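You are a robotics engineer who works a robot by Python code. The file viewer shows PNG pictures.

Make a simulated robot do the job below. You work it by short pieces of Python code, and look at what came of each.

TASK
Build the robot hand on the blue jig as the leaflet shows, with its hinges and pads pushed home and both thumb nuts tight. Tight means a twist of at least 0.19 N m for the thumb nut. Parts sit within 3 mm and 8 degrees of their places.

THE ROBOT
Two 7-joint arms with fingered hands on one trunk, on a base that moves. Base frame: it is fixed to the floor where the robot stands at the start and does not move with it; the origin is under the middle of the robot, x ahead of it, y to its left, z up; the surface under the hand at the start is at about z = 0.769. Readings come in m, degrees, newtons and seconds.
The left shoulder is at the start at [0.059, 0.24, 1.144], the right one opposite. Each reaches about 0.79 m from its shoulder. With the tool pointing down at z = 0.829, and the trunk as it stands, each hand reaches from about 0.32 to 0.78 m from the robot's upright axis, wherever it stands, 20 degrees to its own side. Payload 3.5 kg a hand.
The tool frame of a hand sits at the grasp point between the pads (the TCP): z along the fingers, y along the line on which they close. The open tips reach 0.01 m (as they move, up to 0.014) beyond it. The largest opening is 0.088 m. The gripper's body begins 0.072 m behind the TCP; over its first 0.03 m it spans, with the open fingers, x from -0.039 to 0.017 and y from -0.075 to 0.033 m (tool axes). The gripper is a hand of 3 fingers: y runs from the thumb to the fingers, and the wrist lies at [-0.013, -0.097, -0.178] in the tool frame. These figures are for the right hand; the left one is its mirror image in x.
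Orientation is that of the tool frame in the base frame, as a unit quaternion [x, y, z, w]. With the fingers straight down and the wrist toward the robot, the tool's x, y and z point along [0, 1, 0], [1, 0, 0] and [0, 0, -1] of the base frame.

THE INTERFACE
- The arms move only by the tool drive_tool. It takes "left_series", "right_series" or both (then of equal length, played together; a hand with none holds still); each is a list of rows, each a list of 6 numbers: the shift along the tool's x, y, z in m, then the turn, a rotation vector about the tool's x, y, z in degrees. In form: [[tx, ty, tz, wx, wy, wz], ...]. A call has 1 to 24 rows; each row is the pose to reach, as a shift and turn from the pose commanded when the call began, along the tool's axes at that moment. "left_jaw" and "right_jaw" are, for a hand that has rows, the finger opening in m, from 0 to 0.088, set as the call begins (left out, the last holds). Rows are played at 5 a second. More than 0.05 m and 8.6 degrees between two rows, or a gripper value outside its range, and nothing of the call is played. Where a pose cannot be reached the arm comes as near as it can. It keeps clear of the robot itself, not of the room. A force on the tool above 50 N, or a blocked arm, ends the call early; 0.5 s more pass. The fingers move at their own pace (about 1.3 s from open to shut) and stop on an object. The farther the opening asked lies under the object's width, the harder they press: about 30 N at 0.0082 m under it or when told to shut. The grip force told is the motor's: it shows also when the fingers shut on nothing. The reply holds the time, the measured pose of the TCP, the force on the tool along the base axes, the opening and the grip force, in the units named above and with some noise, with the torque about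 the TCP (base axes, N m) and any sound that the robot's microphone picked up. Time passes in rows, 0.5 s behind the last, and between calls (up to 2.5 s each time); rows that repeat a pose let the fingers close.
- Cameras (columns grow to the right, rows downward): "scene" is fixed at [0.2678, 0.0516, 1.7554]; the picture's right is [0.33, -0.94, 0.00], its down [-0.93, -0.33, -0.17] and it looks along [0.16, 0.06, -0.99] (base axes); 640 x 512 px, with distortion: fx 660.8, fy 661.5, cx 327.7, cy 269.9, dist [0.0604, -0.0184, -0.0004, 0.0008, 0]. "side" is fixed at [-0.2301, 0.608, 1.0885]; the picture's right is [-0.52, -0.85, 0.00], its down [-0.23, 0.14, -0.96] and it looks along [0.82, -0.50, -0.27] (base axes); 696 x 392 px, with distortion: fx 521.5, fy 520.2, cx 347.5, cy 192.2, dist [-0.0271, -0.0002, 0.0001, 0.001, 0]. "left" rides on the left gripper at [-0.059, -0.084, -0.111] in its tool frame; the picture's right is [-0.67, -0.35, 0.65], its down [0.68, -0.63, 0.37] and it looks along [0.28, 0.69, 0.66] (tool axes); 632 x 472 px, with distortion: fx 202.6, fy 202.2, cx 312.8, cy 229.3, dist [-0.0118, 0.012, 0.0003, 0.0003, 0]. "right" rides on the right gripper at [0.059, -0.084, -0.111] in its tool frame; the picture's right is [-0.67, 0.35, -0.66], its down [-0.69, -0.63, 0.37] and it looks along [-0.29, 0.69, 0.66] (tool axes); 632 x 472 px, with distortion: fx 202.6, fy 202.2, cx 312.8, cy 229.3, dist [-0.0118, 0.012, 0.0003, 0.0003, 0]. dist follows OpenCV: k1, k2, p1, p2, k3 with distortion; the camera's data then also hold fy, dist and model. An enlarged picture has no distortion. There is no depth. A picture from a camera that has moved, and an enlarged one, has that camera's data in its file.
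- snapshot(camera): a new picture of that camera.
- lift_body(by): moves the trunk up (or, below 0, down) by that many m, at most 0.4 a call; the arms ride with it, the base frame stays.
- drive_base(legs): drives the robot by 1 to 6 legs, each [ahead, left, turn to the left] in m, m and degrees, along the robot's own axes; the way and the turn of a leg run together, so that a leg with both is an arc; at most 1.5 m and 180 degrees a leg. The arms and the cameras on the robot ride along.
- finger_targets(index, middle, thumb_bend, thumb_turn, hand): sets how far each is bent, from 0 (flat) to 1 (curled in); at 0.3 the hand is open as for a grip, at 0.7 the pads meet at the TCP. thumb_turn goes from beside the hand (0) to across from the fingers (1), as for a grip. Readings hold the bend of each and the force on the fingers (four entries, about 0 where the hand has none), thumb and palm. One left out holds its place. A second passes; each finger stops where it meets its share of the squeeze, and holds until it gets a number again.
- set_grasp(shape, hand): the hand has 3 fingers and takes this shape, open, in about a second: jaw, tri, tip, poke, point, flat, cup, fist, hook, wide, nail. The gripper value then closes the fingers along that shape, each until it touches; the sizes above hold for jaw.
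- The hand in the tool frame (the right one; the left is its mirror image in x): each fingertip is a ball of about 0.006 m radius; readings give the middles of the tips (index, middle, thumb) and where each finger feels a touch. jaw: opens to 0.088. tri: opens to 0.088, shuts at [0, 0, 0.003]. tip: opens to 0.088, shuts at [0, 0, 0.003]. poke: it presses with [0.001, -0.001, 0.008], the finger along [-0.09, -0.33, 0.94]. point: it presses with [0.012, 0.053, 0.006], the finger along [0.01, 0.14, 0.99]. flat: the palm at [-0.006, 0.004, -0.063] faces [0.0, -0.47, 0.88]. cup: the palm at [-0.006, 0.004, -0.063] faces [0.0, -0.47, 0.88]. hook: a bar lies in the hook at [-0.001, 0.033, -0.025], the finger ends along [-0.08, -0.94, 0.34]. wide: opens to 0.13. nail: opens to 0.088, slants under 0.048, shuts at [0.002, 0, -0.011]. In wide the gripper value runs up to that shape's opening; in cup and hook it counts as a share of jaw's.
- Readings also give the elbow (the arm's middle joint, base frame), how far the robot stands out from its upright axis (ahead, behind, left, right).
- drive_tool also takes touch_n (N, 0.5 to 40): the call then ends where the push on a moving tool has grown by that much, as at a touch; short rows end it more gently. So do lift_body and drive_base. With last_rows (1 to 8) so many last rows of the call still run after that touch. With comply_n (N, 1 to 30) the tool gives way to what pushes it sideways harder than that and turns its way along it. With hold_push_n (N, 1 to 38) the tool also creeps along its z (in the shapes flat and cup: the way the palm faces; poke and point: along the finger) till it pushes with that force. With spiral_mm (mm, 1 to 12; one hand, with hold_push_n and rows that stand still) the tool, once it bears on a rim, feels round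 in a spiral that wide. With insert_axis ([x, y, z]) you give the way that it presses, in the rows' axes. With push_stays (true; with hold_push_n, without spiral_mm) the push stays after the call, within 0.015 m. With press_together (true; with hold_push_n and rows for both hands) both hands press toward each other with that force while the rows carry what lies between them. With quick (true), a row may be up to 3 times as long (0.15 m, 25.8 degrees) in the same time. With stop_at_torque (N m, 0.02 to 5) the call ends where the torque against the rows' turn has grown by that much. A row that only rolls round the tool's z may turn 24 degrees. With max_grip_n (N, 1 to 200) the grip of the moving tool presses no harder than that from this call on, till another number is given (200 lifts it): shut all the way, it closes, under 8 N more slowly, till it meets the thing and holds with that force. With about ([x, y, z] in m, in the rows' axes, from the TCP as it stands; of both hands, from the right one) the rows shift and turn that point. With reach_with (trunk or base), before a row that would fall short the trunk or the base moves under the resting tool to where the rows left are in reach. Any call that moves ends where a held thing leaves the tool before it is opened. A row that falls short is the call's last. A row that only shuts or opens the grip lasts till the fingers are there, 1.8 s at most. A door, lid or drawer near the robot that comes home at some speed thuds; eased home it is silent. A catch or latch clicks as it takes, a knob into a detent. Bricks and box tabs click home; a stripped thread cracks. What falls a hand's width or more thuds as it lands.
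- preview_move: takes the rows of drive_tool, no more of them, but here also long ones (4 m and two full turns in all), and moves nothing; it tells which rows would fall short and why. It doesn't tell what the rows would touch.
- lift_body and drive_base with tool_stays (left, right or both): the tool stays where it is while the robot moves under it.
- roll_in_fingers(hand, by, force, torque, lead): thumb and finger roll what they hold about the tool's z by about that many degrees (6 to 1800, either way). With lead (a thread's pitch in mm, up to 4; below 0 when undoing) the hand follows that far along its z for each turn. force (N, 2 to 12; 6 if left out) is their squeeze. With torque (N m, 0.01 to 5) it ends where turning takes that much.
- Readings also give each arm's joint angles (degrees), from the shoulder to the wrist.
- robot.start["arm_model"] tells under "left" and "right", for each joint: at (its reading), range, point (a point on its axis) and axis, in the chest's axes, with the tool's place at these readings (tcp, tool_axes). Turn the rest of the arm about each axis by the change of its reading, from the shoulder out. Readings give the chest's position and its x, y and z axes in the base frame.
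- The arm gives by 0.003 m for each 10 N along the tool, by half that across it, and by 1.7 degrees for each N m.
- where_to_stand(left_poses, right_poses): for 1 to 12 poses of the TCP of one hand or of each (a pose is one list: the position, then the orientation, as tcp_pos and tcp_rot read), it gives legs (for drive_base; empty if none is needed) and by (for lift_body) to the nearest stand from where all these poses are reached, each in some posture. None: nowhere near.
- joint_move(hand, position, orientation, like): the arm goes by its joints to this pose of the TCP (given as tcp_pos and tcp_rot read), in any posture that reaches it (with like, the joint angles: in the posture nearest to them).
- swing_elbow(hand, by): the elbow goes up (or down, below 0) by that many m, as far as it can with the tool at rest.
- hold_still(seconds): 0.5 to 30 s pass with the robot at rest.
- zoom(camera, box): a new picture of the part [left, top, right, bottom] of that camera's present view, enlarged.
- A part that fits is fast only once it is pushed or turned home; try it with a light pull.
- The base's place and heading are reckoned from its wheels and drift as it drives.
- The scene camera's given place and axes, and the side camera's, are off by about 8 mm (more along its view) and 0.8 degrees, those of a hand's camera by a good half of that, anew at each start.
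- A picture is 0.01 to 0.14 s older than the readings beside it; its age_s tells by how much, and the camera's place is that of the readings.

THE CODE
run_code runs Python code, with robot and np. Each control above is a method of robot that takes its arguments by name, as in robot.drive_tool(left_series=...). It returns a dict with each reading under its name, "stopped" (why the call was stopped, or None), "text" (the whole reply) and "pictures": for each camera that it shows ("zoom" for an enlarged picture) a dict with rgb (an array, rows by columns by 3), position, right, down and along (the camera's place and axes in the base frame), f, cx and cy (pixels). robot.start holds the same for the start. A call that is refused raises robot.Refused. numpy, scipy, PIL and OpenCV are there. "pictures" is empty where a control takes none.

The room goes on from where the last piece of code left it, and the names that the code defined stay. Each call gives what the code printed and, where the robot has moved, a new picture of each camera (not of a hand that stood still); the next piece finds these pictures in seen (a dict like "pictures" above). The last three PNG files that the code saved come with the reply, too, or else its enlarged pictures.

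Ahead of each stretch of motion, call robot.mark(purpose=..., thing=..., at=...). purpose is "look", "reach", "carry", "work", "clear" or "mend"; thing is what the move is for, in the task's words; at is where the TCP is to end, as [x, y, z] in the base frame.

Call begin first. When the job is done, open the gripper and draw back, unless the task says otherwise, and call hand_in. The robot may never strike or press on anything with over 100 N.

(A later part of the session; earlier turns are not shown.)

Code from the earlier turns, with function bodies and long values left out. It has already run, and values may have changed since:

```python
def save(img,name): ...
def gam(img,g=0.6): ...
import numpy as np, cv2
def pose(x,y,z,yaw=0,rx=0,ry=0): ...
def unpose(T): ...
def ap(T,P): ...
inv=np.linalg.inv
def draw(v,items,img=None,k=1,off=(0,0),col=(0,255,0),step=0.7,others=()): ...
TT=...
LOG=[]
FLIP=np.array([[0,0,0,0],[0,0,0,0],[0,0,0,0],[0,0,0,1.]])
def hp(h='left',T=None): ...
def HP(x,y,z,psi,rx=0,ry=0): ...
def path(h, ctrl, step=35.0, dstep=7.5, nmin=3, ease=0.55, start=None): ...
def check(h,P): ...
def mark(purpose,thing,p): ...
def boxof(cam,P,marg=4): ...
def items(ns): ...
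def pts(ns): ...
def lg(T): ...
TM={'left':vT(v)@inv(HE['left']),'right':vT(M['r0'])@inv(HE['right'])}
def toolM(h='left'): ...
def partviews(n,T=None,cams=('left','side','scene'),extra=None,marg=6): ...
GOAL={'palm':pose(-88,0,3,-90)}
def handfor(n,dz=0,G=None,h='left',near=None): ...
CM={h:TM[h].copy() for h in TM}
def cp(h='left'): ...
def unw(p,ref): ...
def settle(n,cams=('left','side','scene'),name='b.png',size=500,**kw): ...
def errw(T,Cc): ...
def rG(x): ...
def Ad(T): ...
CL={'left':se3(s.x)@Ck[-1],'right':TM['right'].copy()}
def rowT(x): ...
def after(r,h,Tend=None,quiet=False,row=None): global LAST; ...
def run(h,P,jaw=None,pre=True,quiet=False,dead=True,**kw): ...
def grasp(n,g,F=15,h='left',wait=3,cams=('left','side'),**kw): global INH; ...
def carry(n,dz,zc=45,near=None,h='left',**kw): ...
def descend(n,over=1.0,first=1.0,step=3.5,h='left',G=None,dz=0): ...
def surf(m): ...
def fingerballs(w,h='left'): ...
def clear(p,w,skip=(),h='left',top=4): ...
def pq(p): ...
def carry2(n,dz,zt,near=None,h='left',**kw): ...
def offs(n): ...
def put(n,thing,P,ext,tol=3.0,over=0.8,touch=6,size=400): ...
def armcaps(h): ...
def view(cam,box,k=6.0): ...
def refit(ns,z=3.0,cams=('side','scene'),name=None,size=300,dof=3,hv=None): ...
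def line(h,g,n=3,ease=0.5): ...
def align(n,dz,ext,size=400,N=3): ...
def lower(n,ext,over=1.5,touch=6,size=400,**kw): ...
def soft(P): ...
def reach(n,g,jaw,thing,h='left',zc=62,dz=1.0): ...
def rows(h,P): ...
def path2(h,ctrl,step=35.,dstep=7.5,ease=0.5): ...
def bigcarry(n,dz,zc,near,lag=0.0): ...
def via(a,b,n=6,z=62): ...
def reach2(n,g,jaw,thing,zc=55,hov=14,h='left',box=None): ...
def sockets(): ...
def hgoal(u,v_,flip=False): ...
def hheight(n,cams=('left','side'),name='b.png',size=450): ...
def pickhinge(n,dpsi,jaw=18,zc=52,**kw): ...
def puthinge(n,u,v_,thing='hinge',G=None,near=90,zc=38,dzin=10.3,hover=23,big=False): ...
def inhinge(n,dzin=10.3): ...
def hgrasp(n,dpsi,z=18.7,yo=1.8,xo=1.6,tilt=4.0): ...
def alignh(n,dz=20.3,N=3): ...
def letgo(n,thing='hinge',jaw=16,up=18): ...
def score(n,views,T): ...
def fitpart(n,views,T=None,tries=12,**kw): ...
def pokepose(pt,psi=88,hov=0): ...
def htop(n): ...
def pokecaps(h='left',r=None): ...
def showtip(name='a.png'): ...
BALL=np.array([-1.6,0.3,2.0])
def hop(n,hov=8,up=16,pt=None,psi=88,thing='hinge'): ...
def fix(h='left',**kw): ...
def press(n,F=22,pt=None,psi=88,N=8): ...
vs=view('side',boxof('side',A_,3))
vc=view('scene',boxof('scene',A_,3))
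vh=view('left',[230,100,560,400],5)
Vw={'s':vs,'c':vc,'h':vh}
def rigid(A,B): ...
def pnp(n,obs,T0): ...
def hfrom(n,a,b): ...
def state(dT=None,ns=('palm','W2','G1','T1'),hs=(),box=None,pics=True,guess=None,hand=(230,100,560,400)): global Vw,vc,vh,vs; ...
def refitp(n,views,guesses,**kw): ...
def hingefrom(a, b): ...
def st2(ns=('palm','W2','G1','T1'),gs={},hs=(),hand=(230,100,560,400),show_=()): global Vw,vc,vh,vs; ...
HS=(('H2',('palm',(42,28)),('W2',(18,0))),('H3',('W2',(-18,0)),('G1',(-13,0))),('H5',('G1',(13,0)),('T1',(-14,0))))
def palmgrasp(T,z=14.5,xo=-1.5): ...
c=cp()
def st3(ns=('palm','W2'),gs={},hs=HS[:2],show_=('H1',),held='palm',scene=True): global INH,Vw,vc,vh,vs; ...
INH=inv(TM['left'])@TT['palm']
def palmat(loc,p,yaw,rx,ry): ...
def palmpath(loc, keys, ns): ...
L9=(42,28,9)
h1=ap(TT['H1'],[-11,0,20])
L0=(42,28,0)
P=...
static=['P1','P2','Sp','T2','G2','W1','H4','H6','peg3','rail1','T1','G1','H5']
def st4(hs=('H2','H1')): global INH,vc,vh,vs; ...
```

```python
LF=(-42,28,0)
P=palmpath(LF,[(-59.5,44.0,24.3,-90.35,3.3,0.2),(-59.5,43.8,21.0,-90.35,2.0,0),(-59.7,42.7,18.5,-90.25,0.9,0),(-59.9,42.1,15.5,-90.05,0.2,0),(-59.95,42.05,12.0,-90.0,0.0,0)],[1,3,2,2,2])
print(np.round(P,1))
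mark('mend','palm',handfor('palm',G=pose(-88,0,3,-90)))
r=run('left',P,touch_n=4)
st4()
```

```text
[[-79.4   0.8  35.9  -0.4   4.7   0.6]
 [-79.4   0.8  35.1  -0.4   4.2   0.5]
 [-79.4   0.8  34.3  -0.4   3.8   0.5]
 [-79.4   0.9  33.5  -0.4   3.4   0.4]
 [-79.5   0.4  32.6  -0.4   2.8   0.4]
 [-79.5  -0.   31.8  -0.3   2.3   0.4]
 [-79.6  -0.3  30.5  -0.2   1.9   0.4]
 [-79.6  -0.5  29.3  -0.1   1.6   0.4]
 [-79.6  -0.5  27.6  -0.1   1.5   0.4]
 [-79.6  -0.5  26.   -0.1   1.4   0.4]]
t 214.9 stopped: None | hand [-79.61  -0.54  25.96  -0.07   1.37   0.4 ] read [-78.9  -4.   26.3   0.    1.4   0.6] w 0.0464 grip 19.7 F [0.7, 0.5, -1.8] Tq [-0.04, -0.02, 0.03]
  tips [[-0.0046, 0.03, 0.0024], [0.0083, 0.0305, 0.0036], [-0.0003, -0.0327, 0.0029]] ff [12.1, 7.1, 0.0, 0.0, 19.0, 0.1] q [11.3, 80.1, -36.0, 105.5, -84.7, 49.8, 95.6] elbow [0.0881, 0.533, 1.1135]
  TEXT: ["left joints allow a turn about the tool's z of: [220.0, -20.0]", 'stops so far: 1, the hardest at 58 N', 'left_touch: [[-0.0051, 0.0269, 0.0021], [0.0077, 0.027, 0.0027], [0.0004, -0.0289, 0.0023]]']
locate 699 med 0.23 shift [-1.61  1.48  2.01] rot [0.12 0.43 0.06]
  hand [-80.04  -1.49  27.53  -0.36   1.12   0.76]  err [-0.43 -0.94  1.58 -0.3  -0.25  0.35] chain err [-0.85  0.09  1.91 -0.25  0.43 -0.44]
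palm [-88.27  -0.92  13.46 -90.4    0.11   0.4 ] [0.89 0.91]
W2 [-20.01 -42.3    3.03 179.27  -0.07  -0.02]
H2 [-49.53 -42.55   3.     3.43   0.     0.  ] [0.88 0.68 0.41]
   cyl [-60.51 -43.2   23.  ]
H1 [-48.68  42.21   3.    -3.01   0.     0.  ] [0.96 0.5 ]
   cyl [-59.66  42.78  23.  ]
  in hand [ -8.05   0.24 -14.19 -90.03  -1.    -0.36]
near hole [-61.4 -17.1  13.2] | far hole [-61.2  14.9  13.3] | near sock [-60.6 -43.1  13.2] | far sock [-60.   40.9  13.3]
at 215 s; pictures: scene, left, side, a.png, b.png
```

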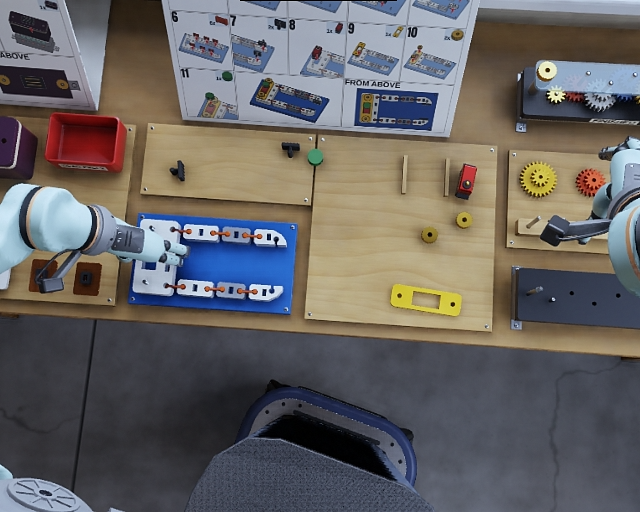

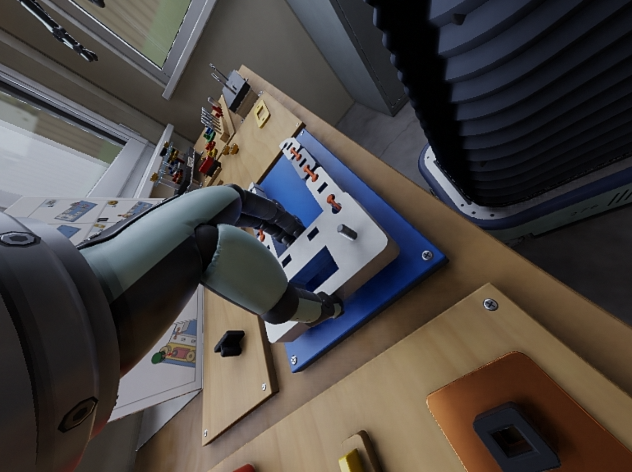

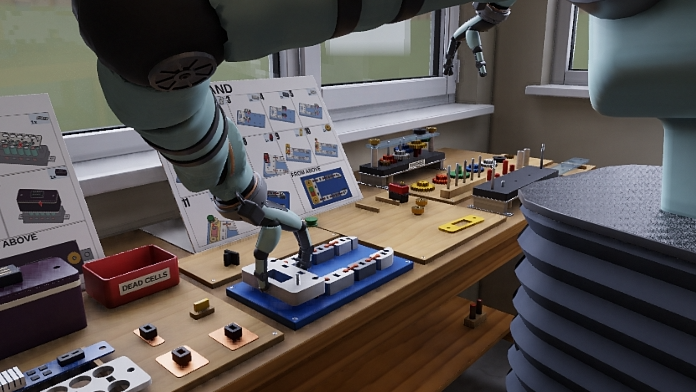

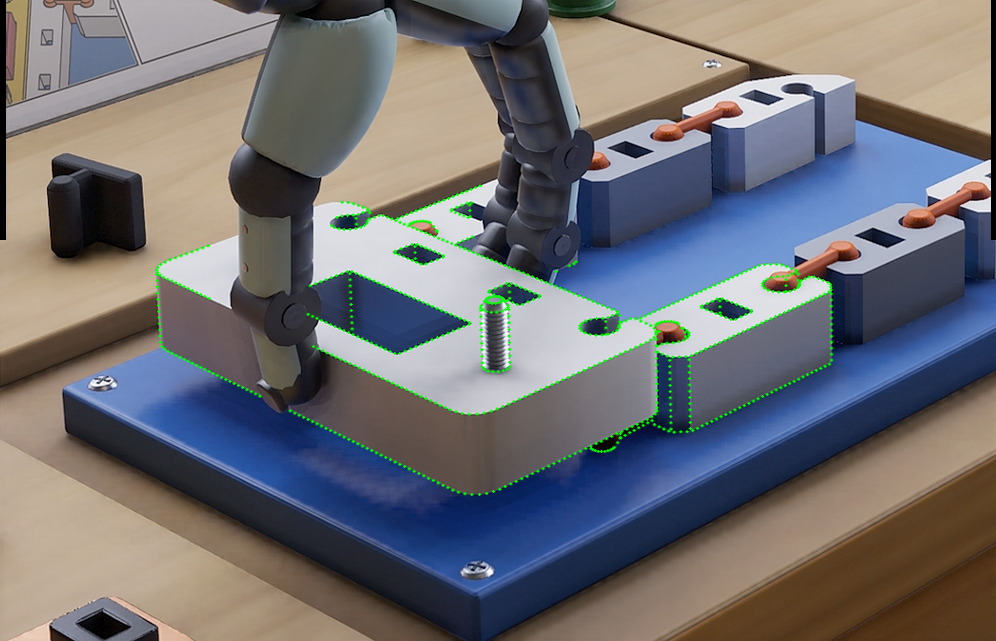

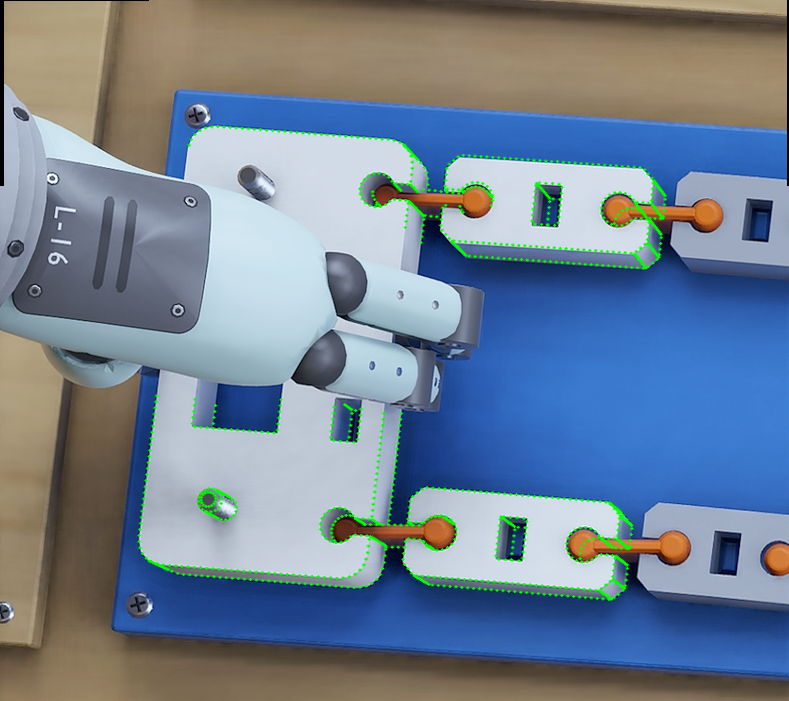

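```python
GOAL['palm']=pose(-88,0,3,-90)
P=descend('palm',over=1.6,first=0.6,step=2.4); print(np.round(P,1))
r=run('left',P,touch_n=7)
st4(hs=('H2','H1'))
```

```text
[[-79.9  -0.5  26.5   0.    1.    0.4]
 [-79.9  -0.5  24.3   0.    1.    0.4]
 [-79.9  -0.5  22.1   0.    1.    0.4]
 [-79.9  -0.5  19.9   0.    1.    0.4]
 [-79.9  -0.5  17.7   0.    1.    0.4]
 [-79.9  -0.5  15.5   0.    1.    0.4]]
t 216.4 stopped: None | hand [-79.87  -0.48  15.53   0.03   1.     0.36] read [-78.7  -3.   16.7   0.3   1.    0.2] w 0.0463 grip 20.2 F [-0.1, 0.7, 3.9] Tq [0.04, 0.0, 0.02]
  tips [[-0.0054, 0.0287, 0.0018], [0.0083, 0.0305, 0.0036], [-0.0003, -0.0327, 0.0029]] ff [12.1, 7.2, 0.1, 0.1, 19.6, 0.1] q [11.6, 78.3, -36.7, 103.4, -84.5, 50.1, 94.3] elbow [0.0921, 0.529, 1.1037]
  TEXT: ["left joints allow a turn about the tool's z of: [220.0, -20.0]", 'stops so far: 1, the hardest at 58 N', 'left_touch: [[-0.0045, 0.0261, 0.0036], [0.0081, 0.0277, 0.0031], [-0.0007, -0.0306, 0.0024]]']
locate 702 med 0.39 shift [-0.78  3.29  3.46] rot [ 0.14  1.14 -0.03]
  hand [-79.92   0.18  17.81  -0.13   0.2    0.86]  err [-0.06  0.66  2.28 -0.17 -0.8   0.5 ] chain err [-0.67  1.03  3.5  -0.95  0.77 -0.46]
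palm [-87.93   0.32   2.99 -89.98   0.01  -0.01] [0.88 0.92]
W2 [-19.95 -42.27   3.04 179.18  -0.07  -0.08]
H2 [-49.09 -41.8    3.     0.97   0.     0.  ] [0.79 0.65 0.1 ]
   cyl [-60.08 -41.99  23.  ]
H1 [-48.76  42.15   3.     0.55   0.     0.  ] [0.77 0.73]
   cyl [-59.76  42.05  23.  ]
  in hand [ -7.78   0.07 -14.94 -89.84  -0.19  -0.87]
near hole [-60.9 -15.7   3. ] | far hole [-60.9  16.3   3. ] | near sock [-59.9 -41.7   3. ] | far sock [-59.9  42.3   3. ]
at 216 s; pictures: scene, left, side, a.png, b.png
```

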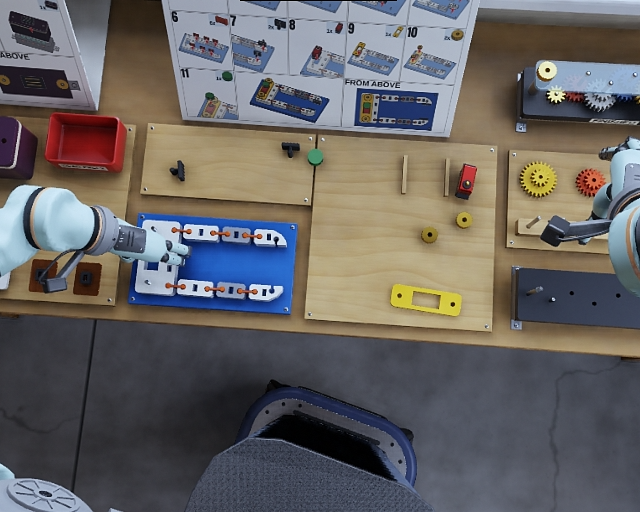

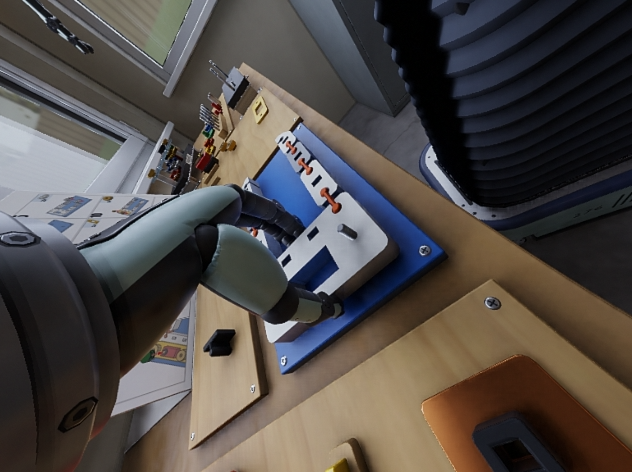

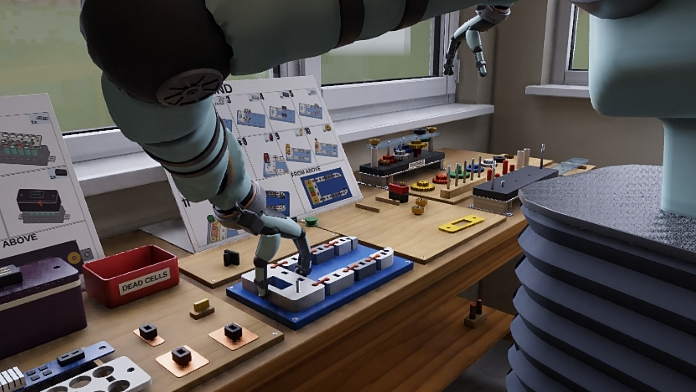

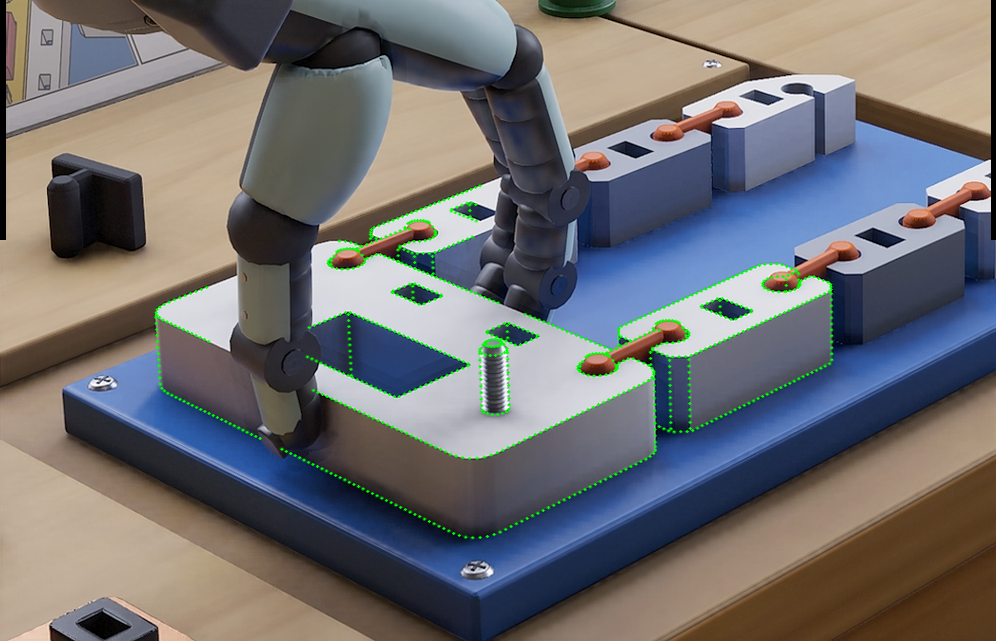

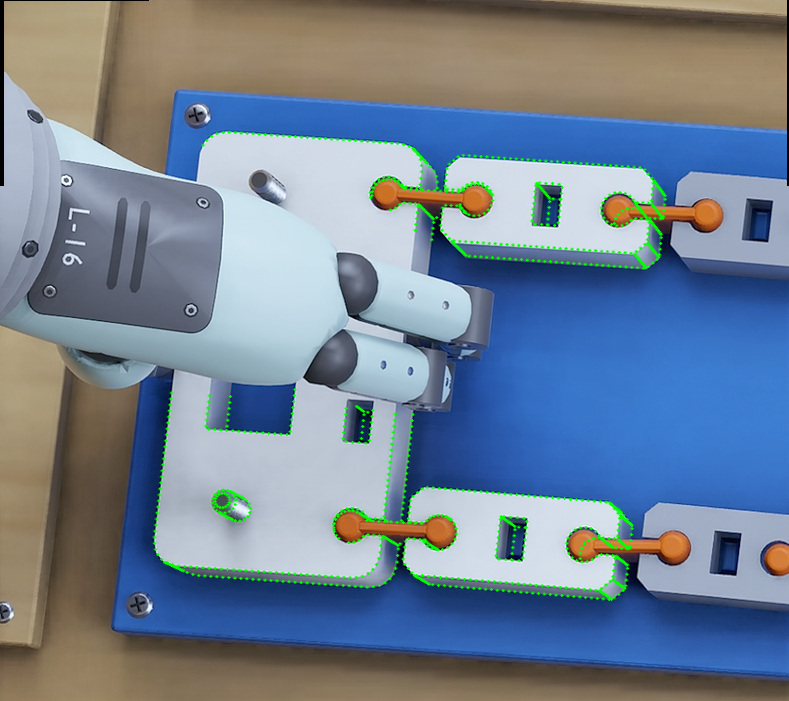

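```python
for L in LOG:
    d=L[4]
    if d['left_shape']=='poke': print(L[1],hp(T=L[3]).round(1),d['left_wrist_force'],d['left_finger forces'][0],d['left_fingertips'][0],d['left_bend'][0],d.get('left_touch'),d['stopped'])
a=view('scene',[240,70,340,130],6)['rgb']; b=view('scene',[165,5,460,135],4)['rgb']
save(gam(a,0.8),'a.png'); save(gam(b,0.8),'b.png')
c_=view('side',[255,160,360,225],6)['rgb']; save(gam(c_,0.7),'c.png')
```

```text
182.6 [-47.8  40.1  48.7  88.2   4.5   2. ] [0.0, 0.0, 1.0] 0.0 [-0.0024, 0.0054, 0.004] 0.68 None None
184.1 [-50.6  40.   35.8  88.   19.1  -5.9] [0.1, -0.4, 0.4] 0.0 [-0.0016, -0.0001, 0.0019] 0.71 None None
185.1 [-49.8  40.4  27.5  87.8  19.1  -6. ] [-1.0, 1.5, 12.9] 12.8 [-0.0017, 0.0004, 0.0032] 0.71 [[-0.0022, -0.0002, 0.0059], None, None] None
186.6 [-50.   40.5  27.2  87.7  19.6  -5.8] [-1.1, 1.0, 23.7] 24.4 [-0.0021, 0.0009, 0.0033] 0.71 [[-0.0011, 0.0003, 0.0067], None, None] None
188.4 [-51.3 -43.1  40.5  88.   19.1  -5.9] [-0.7, 0.2, -0.1] 0.1 [-0.0018, 0.0005, 0.0032] 0.71 None None
190.3 [-50.1 -40.3  16.3  87.7  19.2  -6.2] [4.1, 1.5, 9.8] 23.9 [-0.0011, 0.0038, 0.0027] 0.69 [[-0.0007, 0.0036, 0.0012], None, None] None
192.9 [-46.4 -38.5  42.7  88.2  19.5  -4. ] [-3.2, 10.2, -0.1] 15.4 [-0.0029, -0.0054, 0.0009] 0.73 [[-0.0048, -0.0046, 0.0018], None, None] stopped in row 5 (left hand): the force on the tool passed its limit at 58 N (the readings are from after the stop); the commanded pose is now the measured one
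195.7 [-48.5 -37.8  37.4  88.3  19.3  -4.2] [-0.3, 1.9, -0.5] 6.4 [-0.002, -0.0009, 0.0029] 0.71 [[-0.003, -0.001, 0.0021], None, None] None
197.9 [-48.8 -37.1  28.   88.3  19.3  -4.3] [-1.2, 0.9, 2.3] 5.6 [-0.0018, -0.0001, 0.0027] 0.71 [[-0.002, -0.0001, 0.0025], None, None] None
200.2 [-44.4 -22.   26.2  88.3  19.3  -4.3] [-1.2, -0.1, 0.4] 0.1 [-0.0016, -0.0002, 0.0015] 0.71 [None, None, [-0.0032, -0.0154, -0.0154]] None
203.8 [-95.   -5.3  64.5   9.4   1.5 -11.8] [0.1, 0.8, -0.1] 0.0 [-0.0016, -0.0002, 0.0015] 0.71 None None
at 216 s; pictures: a.png, b.png, c.png
```

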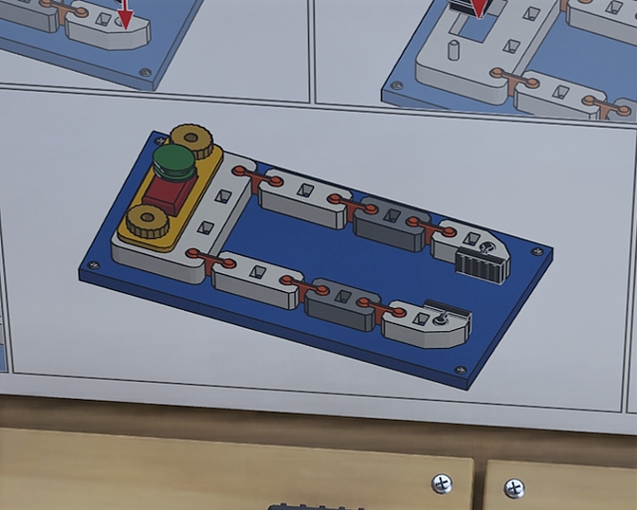

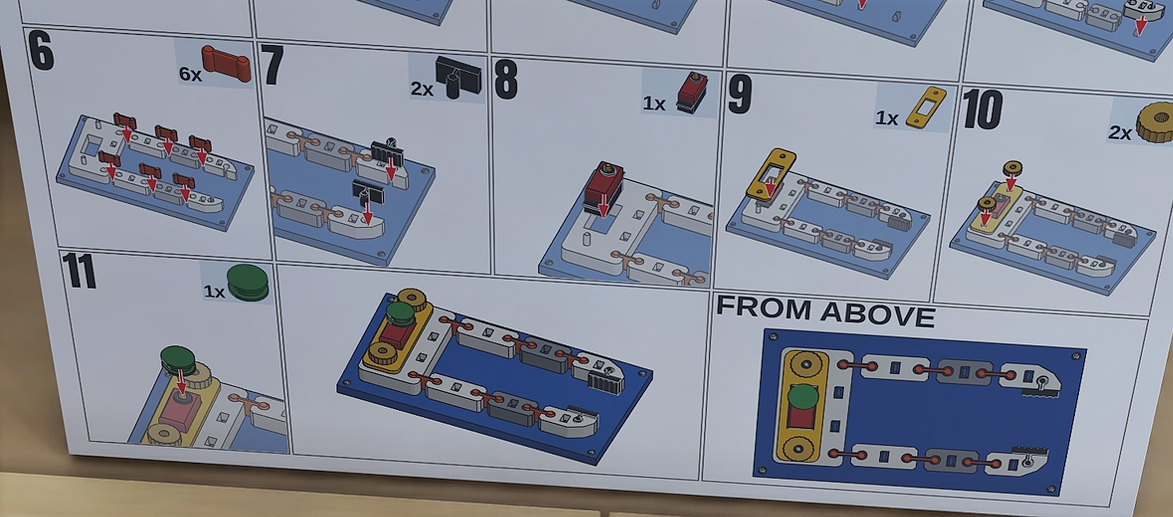

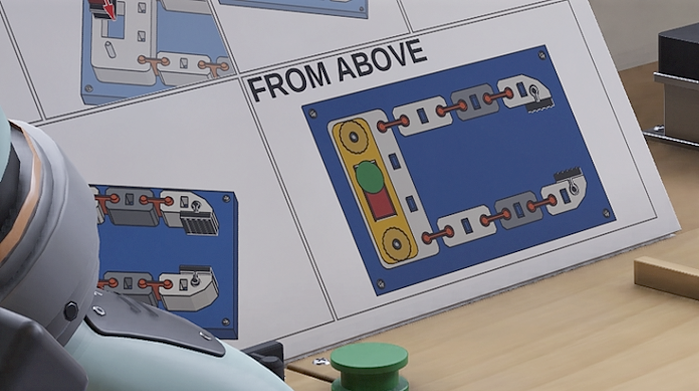

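```python
for n in ('G1','T1'): TT[n]=fitpart(n,partviews(n,cams=('side','scene')),pose(*unpose(TT[n])[:2],3,unpose(TT[n])[3]),dof=3,rngs=(7,4,3,2),quiet=True)
vv=[view(c,boxof(c,pts(['W2','G1','T1','W1','G2','T2']),5),6) for c in ('side','scene')]
for n,(u,v_) in {'H3':(9,-42),'H5':(57,-42),'H4':(9,42),'H6':(57,42)}.items():
    refitp(n,vv,[(u,v_+d,3,y) for d in (-0.5,0.5) for y in (-3,0,3)],rngs=(4,2.5,2),step=0.5,dof=3)
for n in ('W1','G2','T2'): TT[n]=fitpart(n,vv,pose(*unpose(TT[n])[:2],3,unpose(TT[n])[3]),dof=3,rngs=(7,4,3,2),quiet=True)
for n in ('W2','G1','T1','W1','G2','T2'): print(n,unpose(TT[n]).round(2))
def cyl(n,side): # top of the left(-1)/right(+1) cylinder
    A=[ap(TT[n],[s*11.4,0,20]) for s in (-1,1)]; A.sort(key=lambda a:a[0]); return A[side>0]
PT={'H2':cyl('H2',1),'H3':cyl('H3',-1),'H5':cyl('H5',-1),'H6':cyl('H6',-1),'H4':cyl('H4',-1),'H1':cyl('H1',1)}
print({k:v.round(1) for k,v in PT.items()})
c=cp(); g=pokepose(PT['H2'],hov=30); print(c.round(1),g.round(1))
P=[c,c]+path('left',[c+[0,0,22,0,0,0],np.r_[c[0]+3,c[1]-3,62,c[3]+6,c[4:]],np.r_[g[0]-6,g[1]+6,66,g[3]-12,g[4]*0.7,g[5]*0.7],g],start=c)
print(len(P),min(clear(p,66)[0] for p in P[3:]),[clear(p,66)[0] for p in P])
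print(check('left',P))
```

```text
H3 [  8.92 -42.17   3.     3.43   0.     0.  ] [0.81 0.59]
H5 [ 57.58 -42.57   3.     2.03   0.     0.  ] [0.83 0.68]
H4 [ 9.47 42.33  3.   -0.63  0.    0.  ] [0.88 0.62]
H6 [57.32 41.59  3.    1.5   0.    0.  ] [0.79 0.71]
W2 [-19.95 -42.27   3.04 179.18  -0.07  -0.08]
G1 [ 33.08 -42.18   3.    -1.56   0.     0.  ]
T1 [ 82.26 -42.01   3.     0.16   0.     0.  ]
W1 [-19.82  41.98   3.     0.3    0.     0.  ]
G2 [33.09 41.89  3.   -1.12  0.    0.  ]
T2 [82.19 41.93  3.    1.45  0.    0.  ]
{'H2': array([-37.7, -41.6,  23. ]), 'H3': array([ -2.5, -42.9,  23. ]), 'H5': array([ 46.2, -43. ,  23. ]), 'H6': array([45.9, 41.3, 23. ]), 'H4': array([-1.9, 42.5, 23. ]), 'H1': array([-37.4,  42.3,  23. ])}
[-79.9  -0.   17.1  -0.1   0.4   0.7] [-39.5 -42.5  60.6  88.   19.1  -5.9]
19 (14.8, 'palm') [(4.7, 'palm'), (4.7, 'palm'), (6.6, 'palm'), (21.3, 'palm'), (26.9, 'palm'), (28.6, 'palm'), (26.5, 'palm'), (21.2, 'palm'), (17.0, 'palm'), (14.8, 'palm'), (15.3, 'palm'), (18.7, 'palm'), (24.1, 'palm'), (27.2, 'palm'), (27.4, 'palm'), (28.0, 'palm'), (29.0, 'palm'), (28.7, 'W2'), (28.4, 'W2')]
every row is in reach
at 216 s; pictures: scene, side, 1680_zoom.png, 1681_zoom.png, 1682_zoom.png
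```

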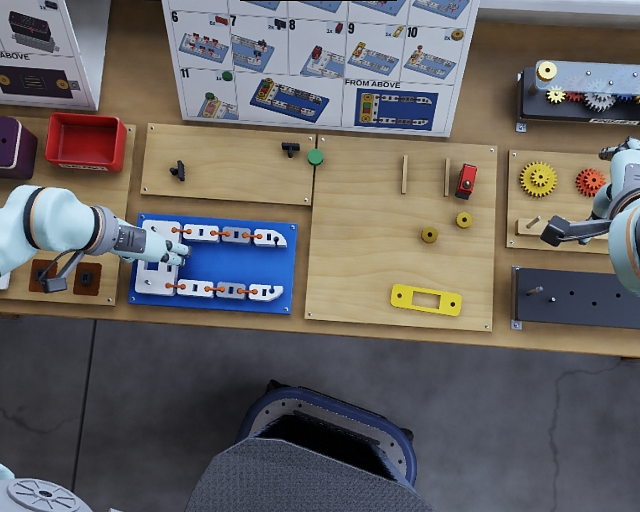

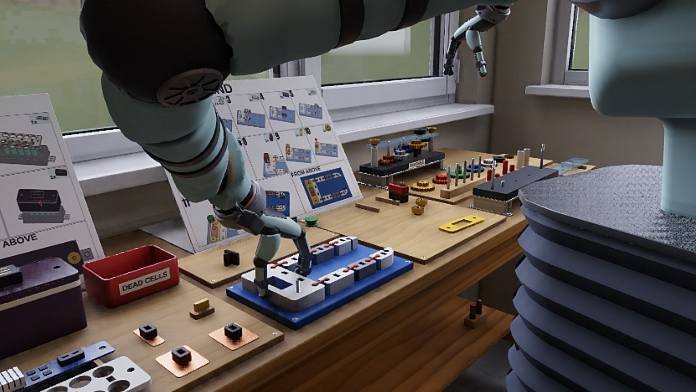

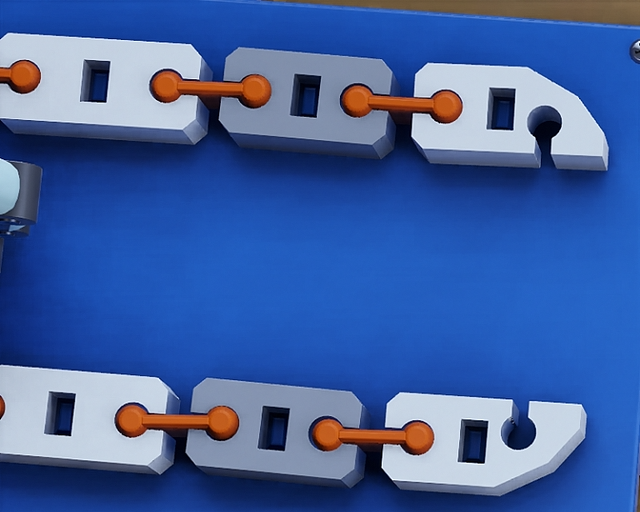

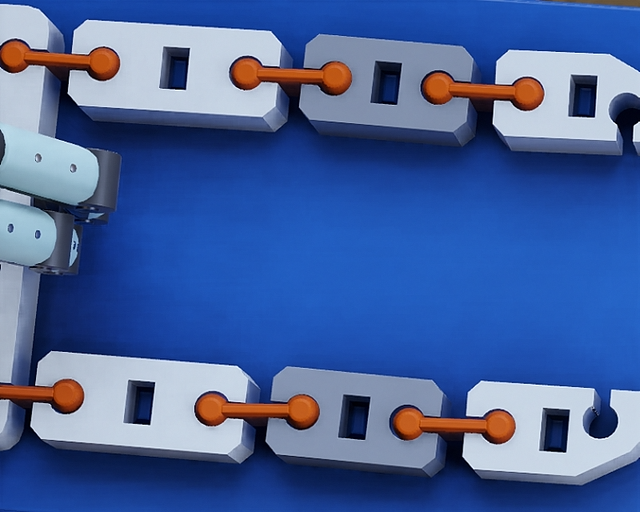

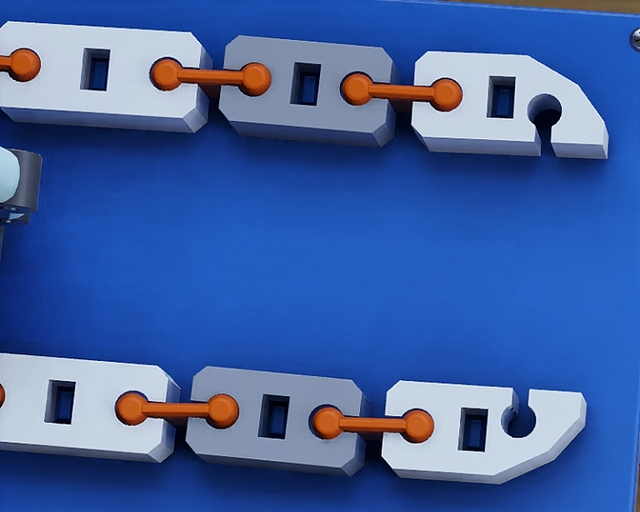

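```python
P=[c,c,c+[0,0,7,0,0,0]]+P[2:]
mark('clear','palm',g)
r=run('left',P,jaw=66); fix()
r=robot.set_grasp(shape='poke',hand='left'); after(r,'left',TM['left'].copy(),row=[0]*6); handcaps=pokecaps
mark('work','hinge',pokepose(PT['H2'],hov=-2))
r=run('left',line('left',pokepose(PT['H2'],hov=4),4)); fix()
print('tip over target',(ap(toolM(),BALL)-PT['H2']).round(2)); showtip()
```

```text
t 223.0 stopped: None | hand [-39.49 -42.46  60.64  88.    19.1   -5.93] read [-37.6 -45.5  62.4  87.8  19.1  -5.9] w 0.0659 grip 0.0 F [-0.5, -0.2, -0.1] Tq [0.01, 0.0, 0.03]
  tips [[-0.0046, 0.0389, 0.0029], [0.0086, 0.0393, 0.0036], [0.0003, -0.0398, 0.002]] ff [0.1, 0.0, 0.1, 0.1, 0.0, 0.0] q [17.3, 80.8, -70.9, 142.0, -1.4, -88.7, 141.1] elbow [0.0952, 0.5299, 1.1047]
  TEXT: ["left joints allow a turn about the tool's z of: [290.0, -100.0]", 'stops so far: 1, the hardest at 58 N']
locate 3488 med 0.19 shift [-1.54  0.39  0.56] rot [0.27 0.56 0.88]
  hand [-38.27 -42.32  61.58  86.86  18.67  -5.79]  err [ 1.22  0.14  0.95 -1.14 -0.43  0.14] chain err [ 1.22  0.14  0.95 -0.31  0.51 -1.07]
t 224.6 stopped: None | hand [-38.27 -42.32  61.58  86.86  18.67  -5.79] read [-37.7 -45.5  61.9  87.8  19.   -5.8] w 0.0 grip 0.0 F [-0.2, 0.3, -0.6] Tq [0.0, 0.02, 0.0]
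  tips [[-0.0022, 0.0055, 0.0041], [0.0072, -0.0035, -0.0374], [-0.0102, 0.0028, -0.0321]] ff [0.0, 0.0, 0.1, 0.1, 0.1, 0.0] q [17.2, 80.8, -71.0, 141.9, -1.6, -88.6, 141.0] elbow [0.0952, 0.5299, 1.1047]
  TEXT: ['stops so far: 1, the hardest at 58 N']
t 226.0 stopped: None | hand [-39.49 -42.46  34.64  88.    19.1   -5.93] read [-40.2 -44.9  34.6  89.2  19.7  -5.9] w 0.0 grip 0.1 F [0.1, -0.6, 0.5] Tq [0.0, -0.02, -0.05]
  tips [[-0.0015, -0.001, 0.0018], [0.0079, -0.0028, -0.0393], [-0.0046, -0.0024, -0.0351]] ff [0.0, 0.0, 0.0, 0.0, 0.1, 0.0] q [16.3, 76.1, -73.3, 135.5, -5.7, -88.0, 143.5] elbow [0.0948, 0.5221, 1.0873]
  TEXT: ["left joints allow a turn about the tool's z of: [80.0, -110.0]", 'stops so far: 1, the hardest at 58 N']
locate 2898 med 0.22 shift [ 0.58  0.72 -0.65] rot [-0.01 -0.13 -0.04]
  hand [-39.54 -41.9   33.76  89.34  19.79  -5.77]  err [-0.05  0.57 -0.87  1.34  0.69  0.17] chain err [ 1.07  0.74 -0.02  0.28  0.17  0.36]
tip over target [-0.06  0.62  9.14]
tip [-37.86 -42.27  31.88]
at 226 s; pictures: scene, left, side, a.png
```

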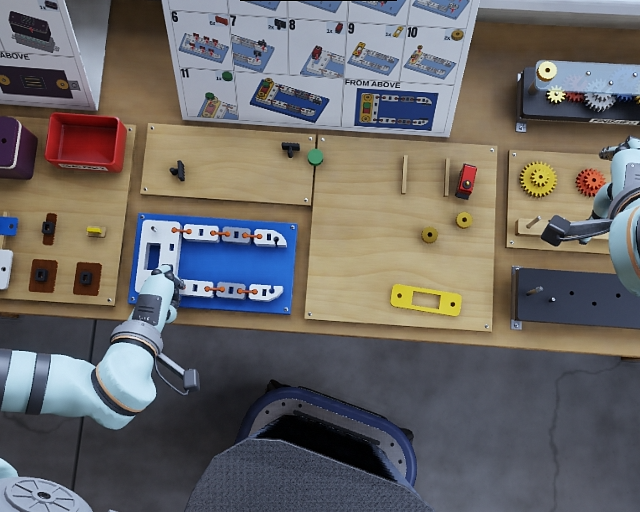

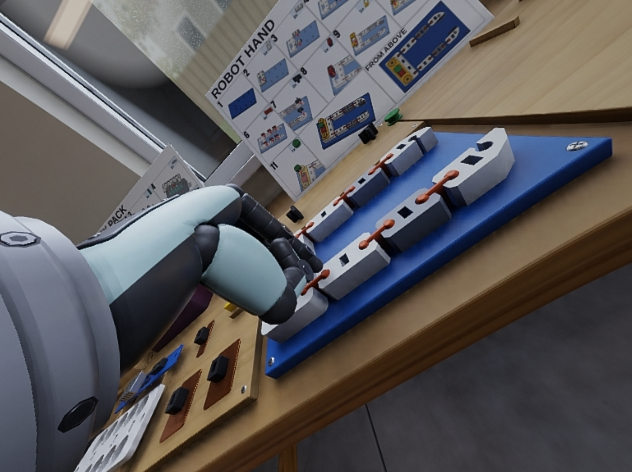

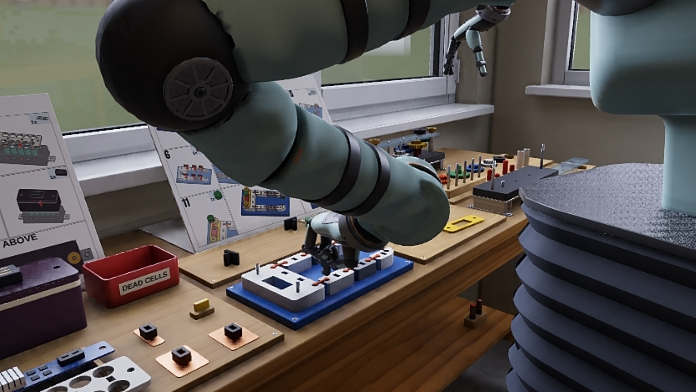

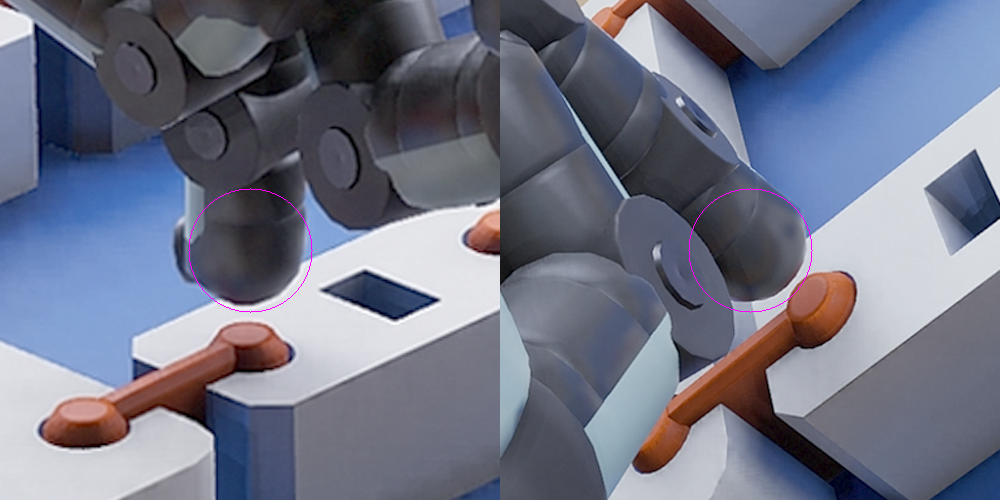

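```python
def press2(n,F=18,N=6,psi=88):
    pt=PT[n]; g=pokepose(pt,psi=psi); g[2]=cp()[2]
    r=run('left',[g]*N,dead=False,quiet=True,hold_push_n=F); fix(); t=ap(toolM(),BALL)-pt
    ex=[l for l in r['text'].split('\n') if not l.startswith(('time','left','right','trunk','robot x','stands','chest','stops so'))]
    print(n,'t',r['time'],r['stopped'],'F',r['left_wrist_force'],'ff',r['left_finger forces'],'tip',r['left_fingertips'][0],'touch',r.get('left_touch'),'tip vs target',t.round(2),ex)
    D=pose(0,0,-0.325*r['left_wrist_force'][2]); CM['left']=D@HP(*np.r_[g[:2]*0.5+hp()[:2]*0.5,hp()[2],g[3:]]); CL['left']=CM['left'].copy()
    return t[2]>1.2 and np.linalg.norm(t[:2])<2.5 and r['left_wrist_force'][2]>F*0.7
ok=press2('H2'); print(ok); showtip()
```

```text
locate 2748 med 0.23 shift [ 0.17 -0.8  -0.58] rot [-0.01 -0.13  0.01]
  hand [-38.47 -43.77  27.15  88.33  19.5   -6.28]  err [-0.33 -1.68 -0.41 -0.11  0.05  0.01] chain err [-0.33 -1.68 -0.41  0.06  0.05 -0.1 ]
H2 t 227.6 None F [-1.3, 1.0, 18.2] ff [18.4, 0.1, 0.0, 0.0, 0.1, 0.1] tip [-0.0017, 0.0007, 0.0025] touch [[-0.0006, 0.001, 0.0055], None, None] tip vs target [ 1.03 -1.29  2.53] []
True
tip [-36.5  -42.36  25.21]
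at 228 s; pictures: scene, left, side, a.png
```

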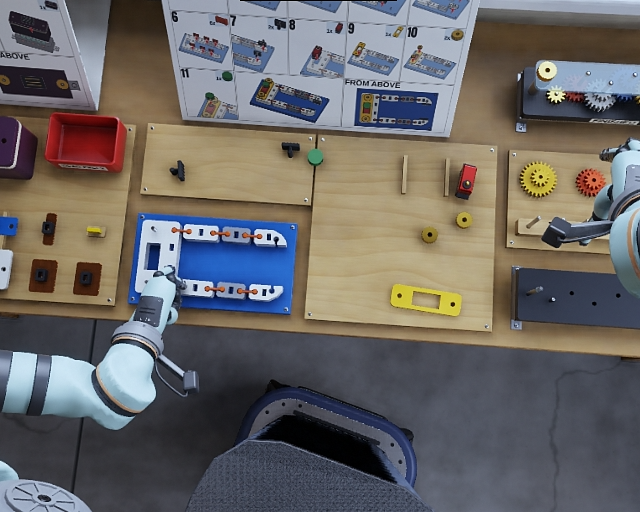

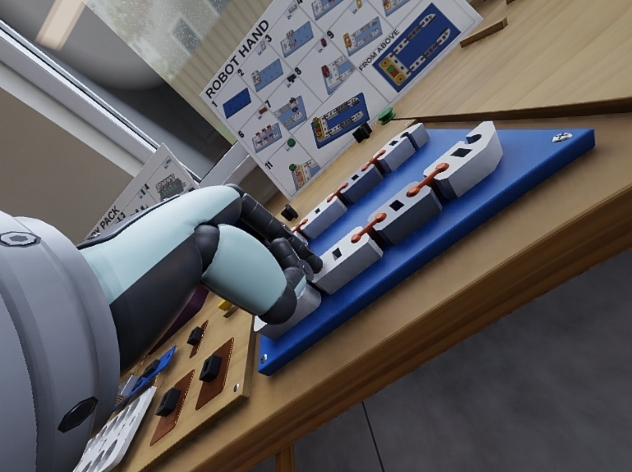

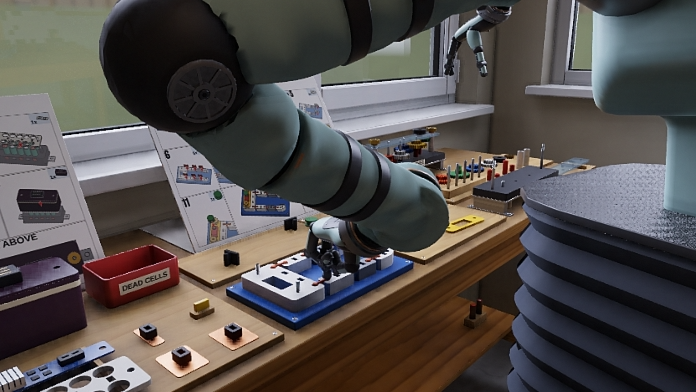

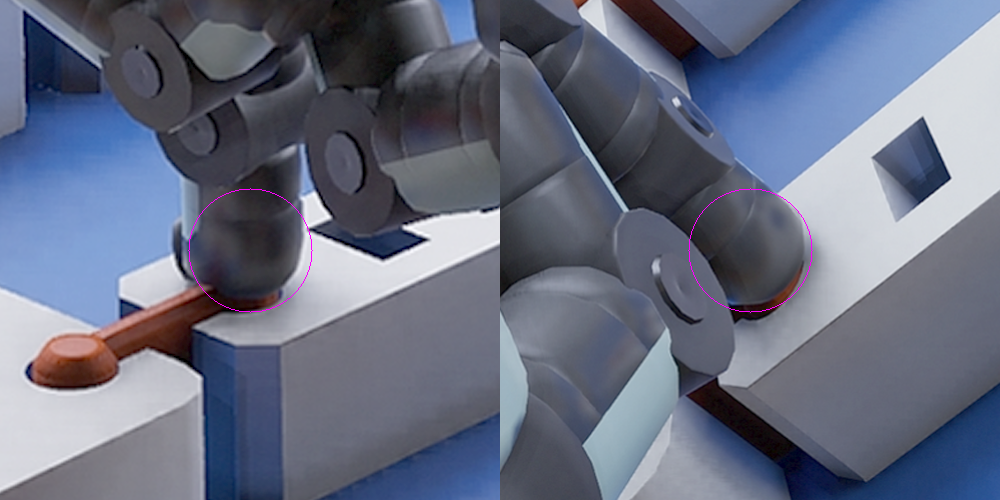

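```python
def hop2(n,hov=5,up=17):
    pt=PT[n]; c=cp(); g=pokepose(pt,hov=hov); zt=max(c[2]+up+3,g[2]+7)
    mark('work','hinge' if n[0]=='H' else 'pad',pokepose(pt,hov=-3))
    P=soft(path('left',[np.r_[c[:2],zt,c[3:]],np.r_[(c[:2]+g[:2])/2,zt+4,(c[3:]+g[3:])/2],np.r_[g[:2],zt,g[3:]],g],start=c,step=25,nmin=5))
    r=run('left',P,quiet=True); fix(); t=ap(toolM(),BALL)-pt
    print(n,'hop',len(P),r['stopped'],'F',r['left_wrist_force'],'ff',r['left_finger forces'][:1],'tip over target',t.round(2))
    return r['stopped'] is None and np.linalg.norm(t[:2])<3 and t[2]>7 and r['left_finger forces'][0]<1
for n in ('H3','H5'):
    if not hop2(n): print('STOP hop'); break
    if not press2(n): print('STOP press'); break
showtip()
```

```text
locate 2609 med 0.25 shift [-0.15  0.26 -0.51] rot [ 0.03 -0.02  0.02]
  hand [ -4.7  -43.94  35.33  88.37  19.04  -6.18]  err [-0.44 -0.23 -0.31  0.37 -0.06 -0.25] chain err [-0.44 -0.23 -0.31 -0.09 -0.37  0.3 ]
H3 hop 6 None F [0.1, 0.4, -1.3] ff [0.1] tip over target [-0.43 -0.23 10.7 ]
locate 2500 med 0.24 shift [-0.23 -0.56 -0.41] rot [0.07 0.04 0.04]
  hand [ -3.45 -43.51  27.03  87.71  19.64  -6.04]  err [ 0.67 -0.86  0.3  -0.07  0.02 -0.08] chain err [ 0.67 -0.86  0.3   0.02 -0.05 -0.08]
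H3 t 230.7 None F [-0.2, 1.3, 18.0] ff [18.9, 0.0, 0.0, 0.1, 0.0, 0.1] tip [-0.002, 0.0004, 0.0026] touch [[-0.0005, 0.0, 0.0059], None, None] tip vs target [0.81 0.2  2.4 ] []
locate 2540 med 0.25 shift [ 0.49 -0.41 -0.85] rot [ 0.1  -0.09 -0.03]
  hand [ 45.89 -43.78  35.41  87.76  19.14  -5.92]  err [ 1.51  0.05 -0.22 -0.24  0.05  0.01] chain err [ 1.51  0.05 -0.22  0.07  0.08 -0.22]
H5 hop 6 None F [0.2, 0.5, -0.4] ff [0.0] tip over target [ 1.51  0.04 10.78]
locate 2151 med 0.3 shift [ 0.23 -0.2  -0.37] rot [ 0.04 -0.1   0.04]
  hand [ 45.25 -44.48  27.31  88.22  19.53  -5.88]  err [-0.2  -0.2   0.89  0.04 -0.08  0.21] chain err [-0.2  -0.2   0.89 -0.09  0.2   0.07]
H5 t 234.0 None F [-2.5, -1.4, 14.3] ff [14.1, 0.0, 0.0, 0.0, 0.1, 0.0] tip [-0.0019, 0.0007, 0.0028] touch [[-0.0003, -0.0002, 0.0064], None, None] tip vs target [ 0.86 -0.63  2.68] []
tip [ 47.43 -42.97  25.09]
at 234 s; pictures: scene, left, side, a.png
```

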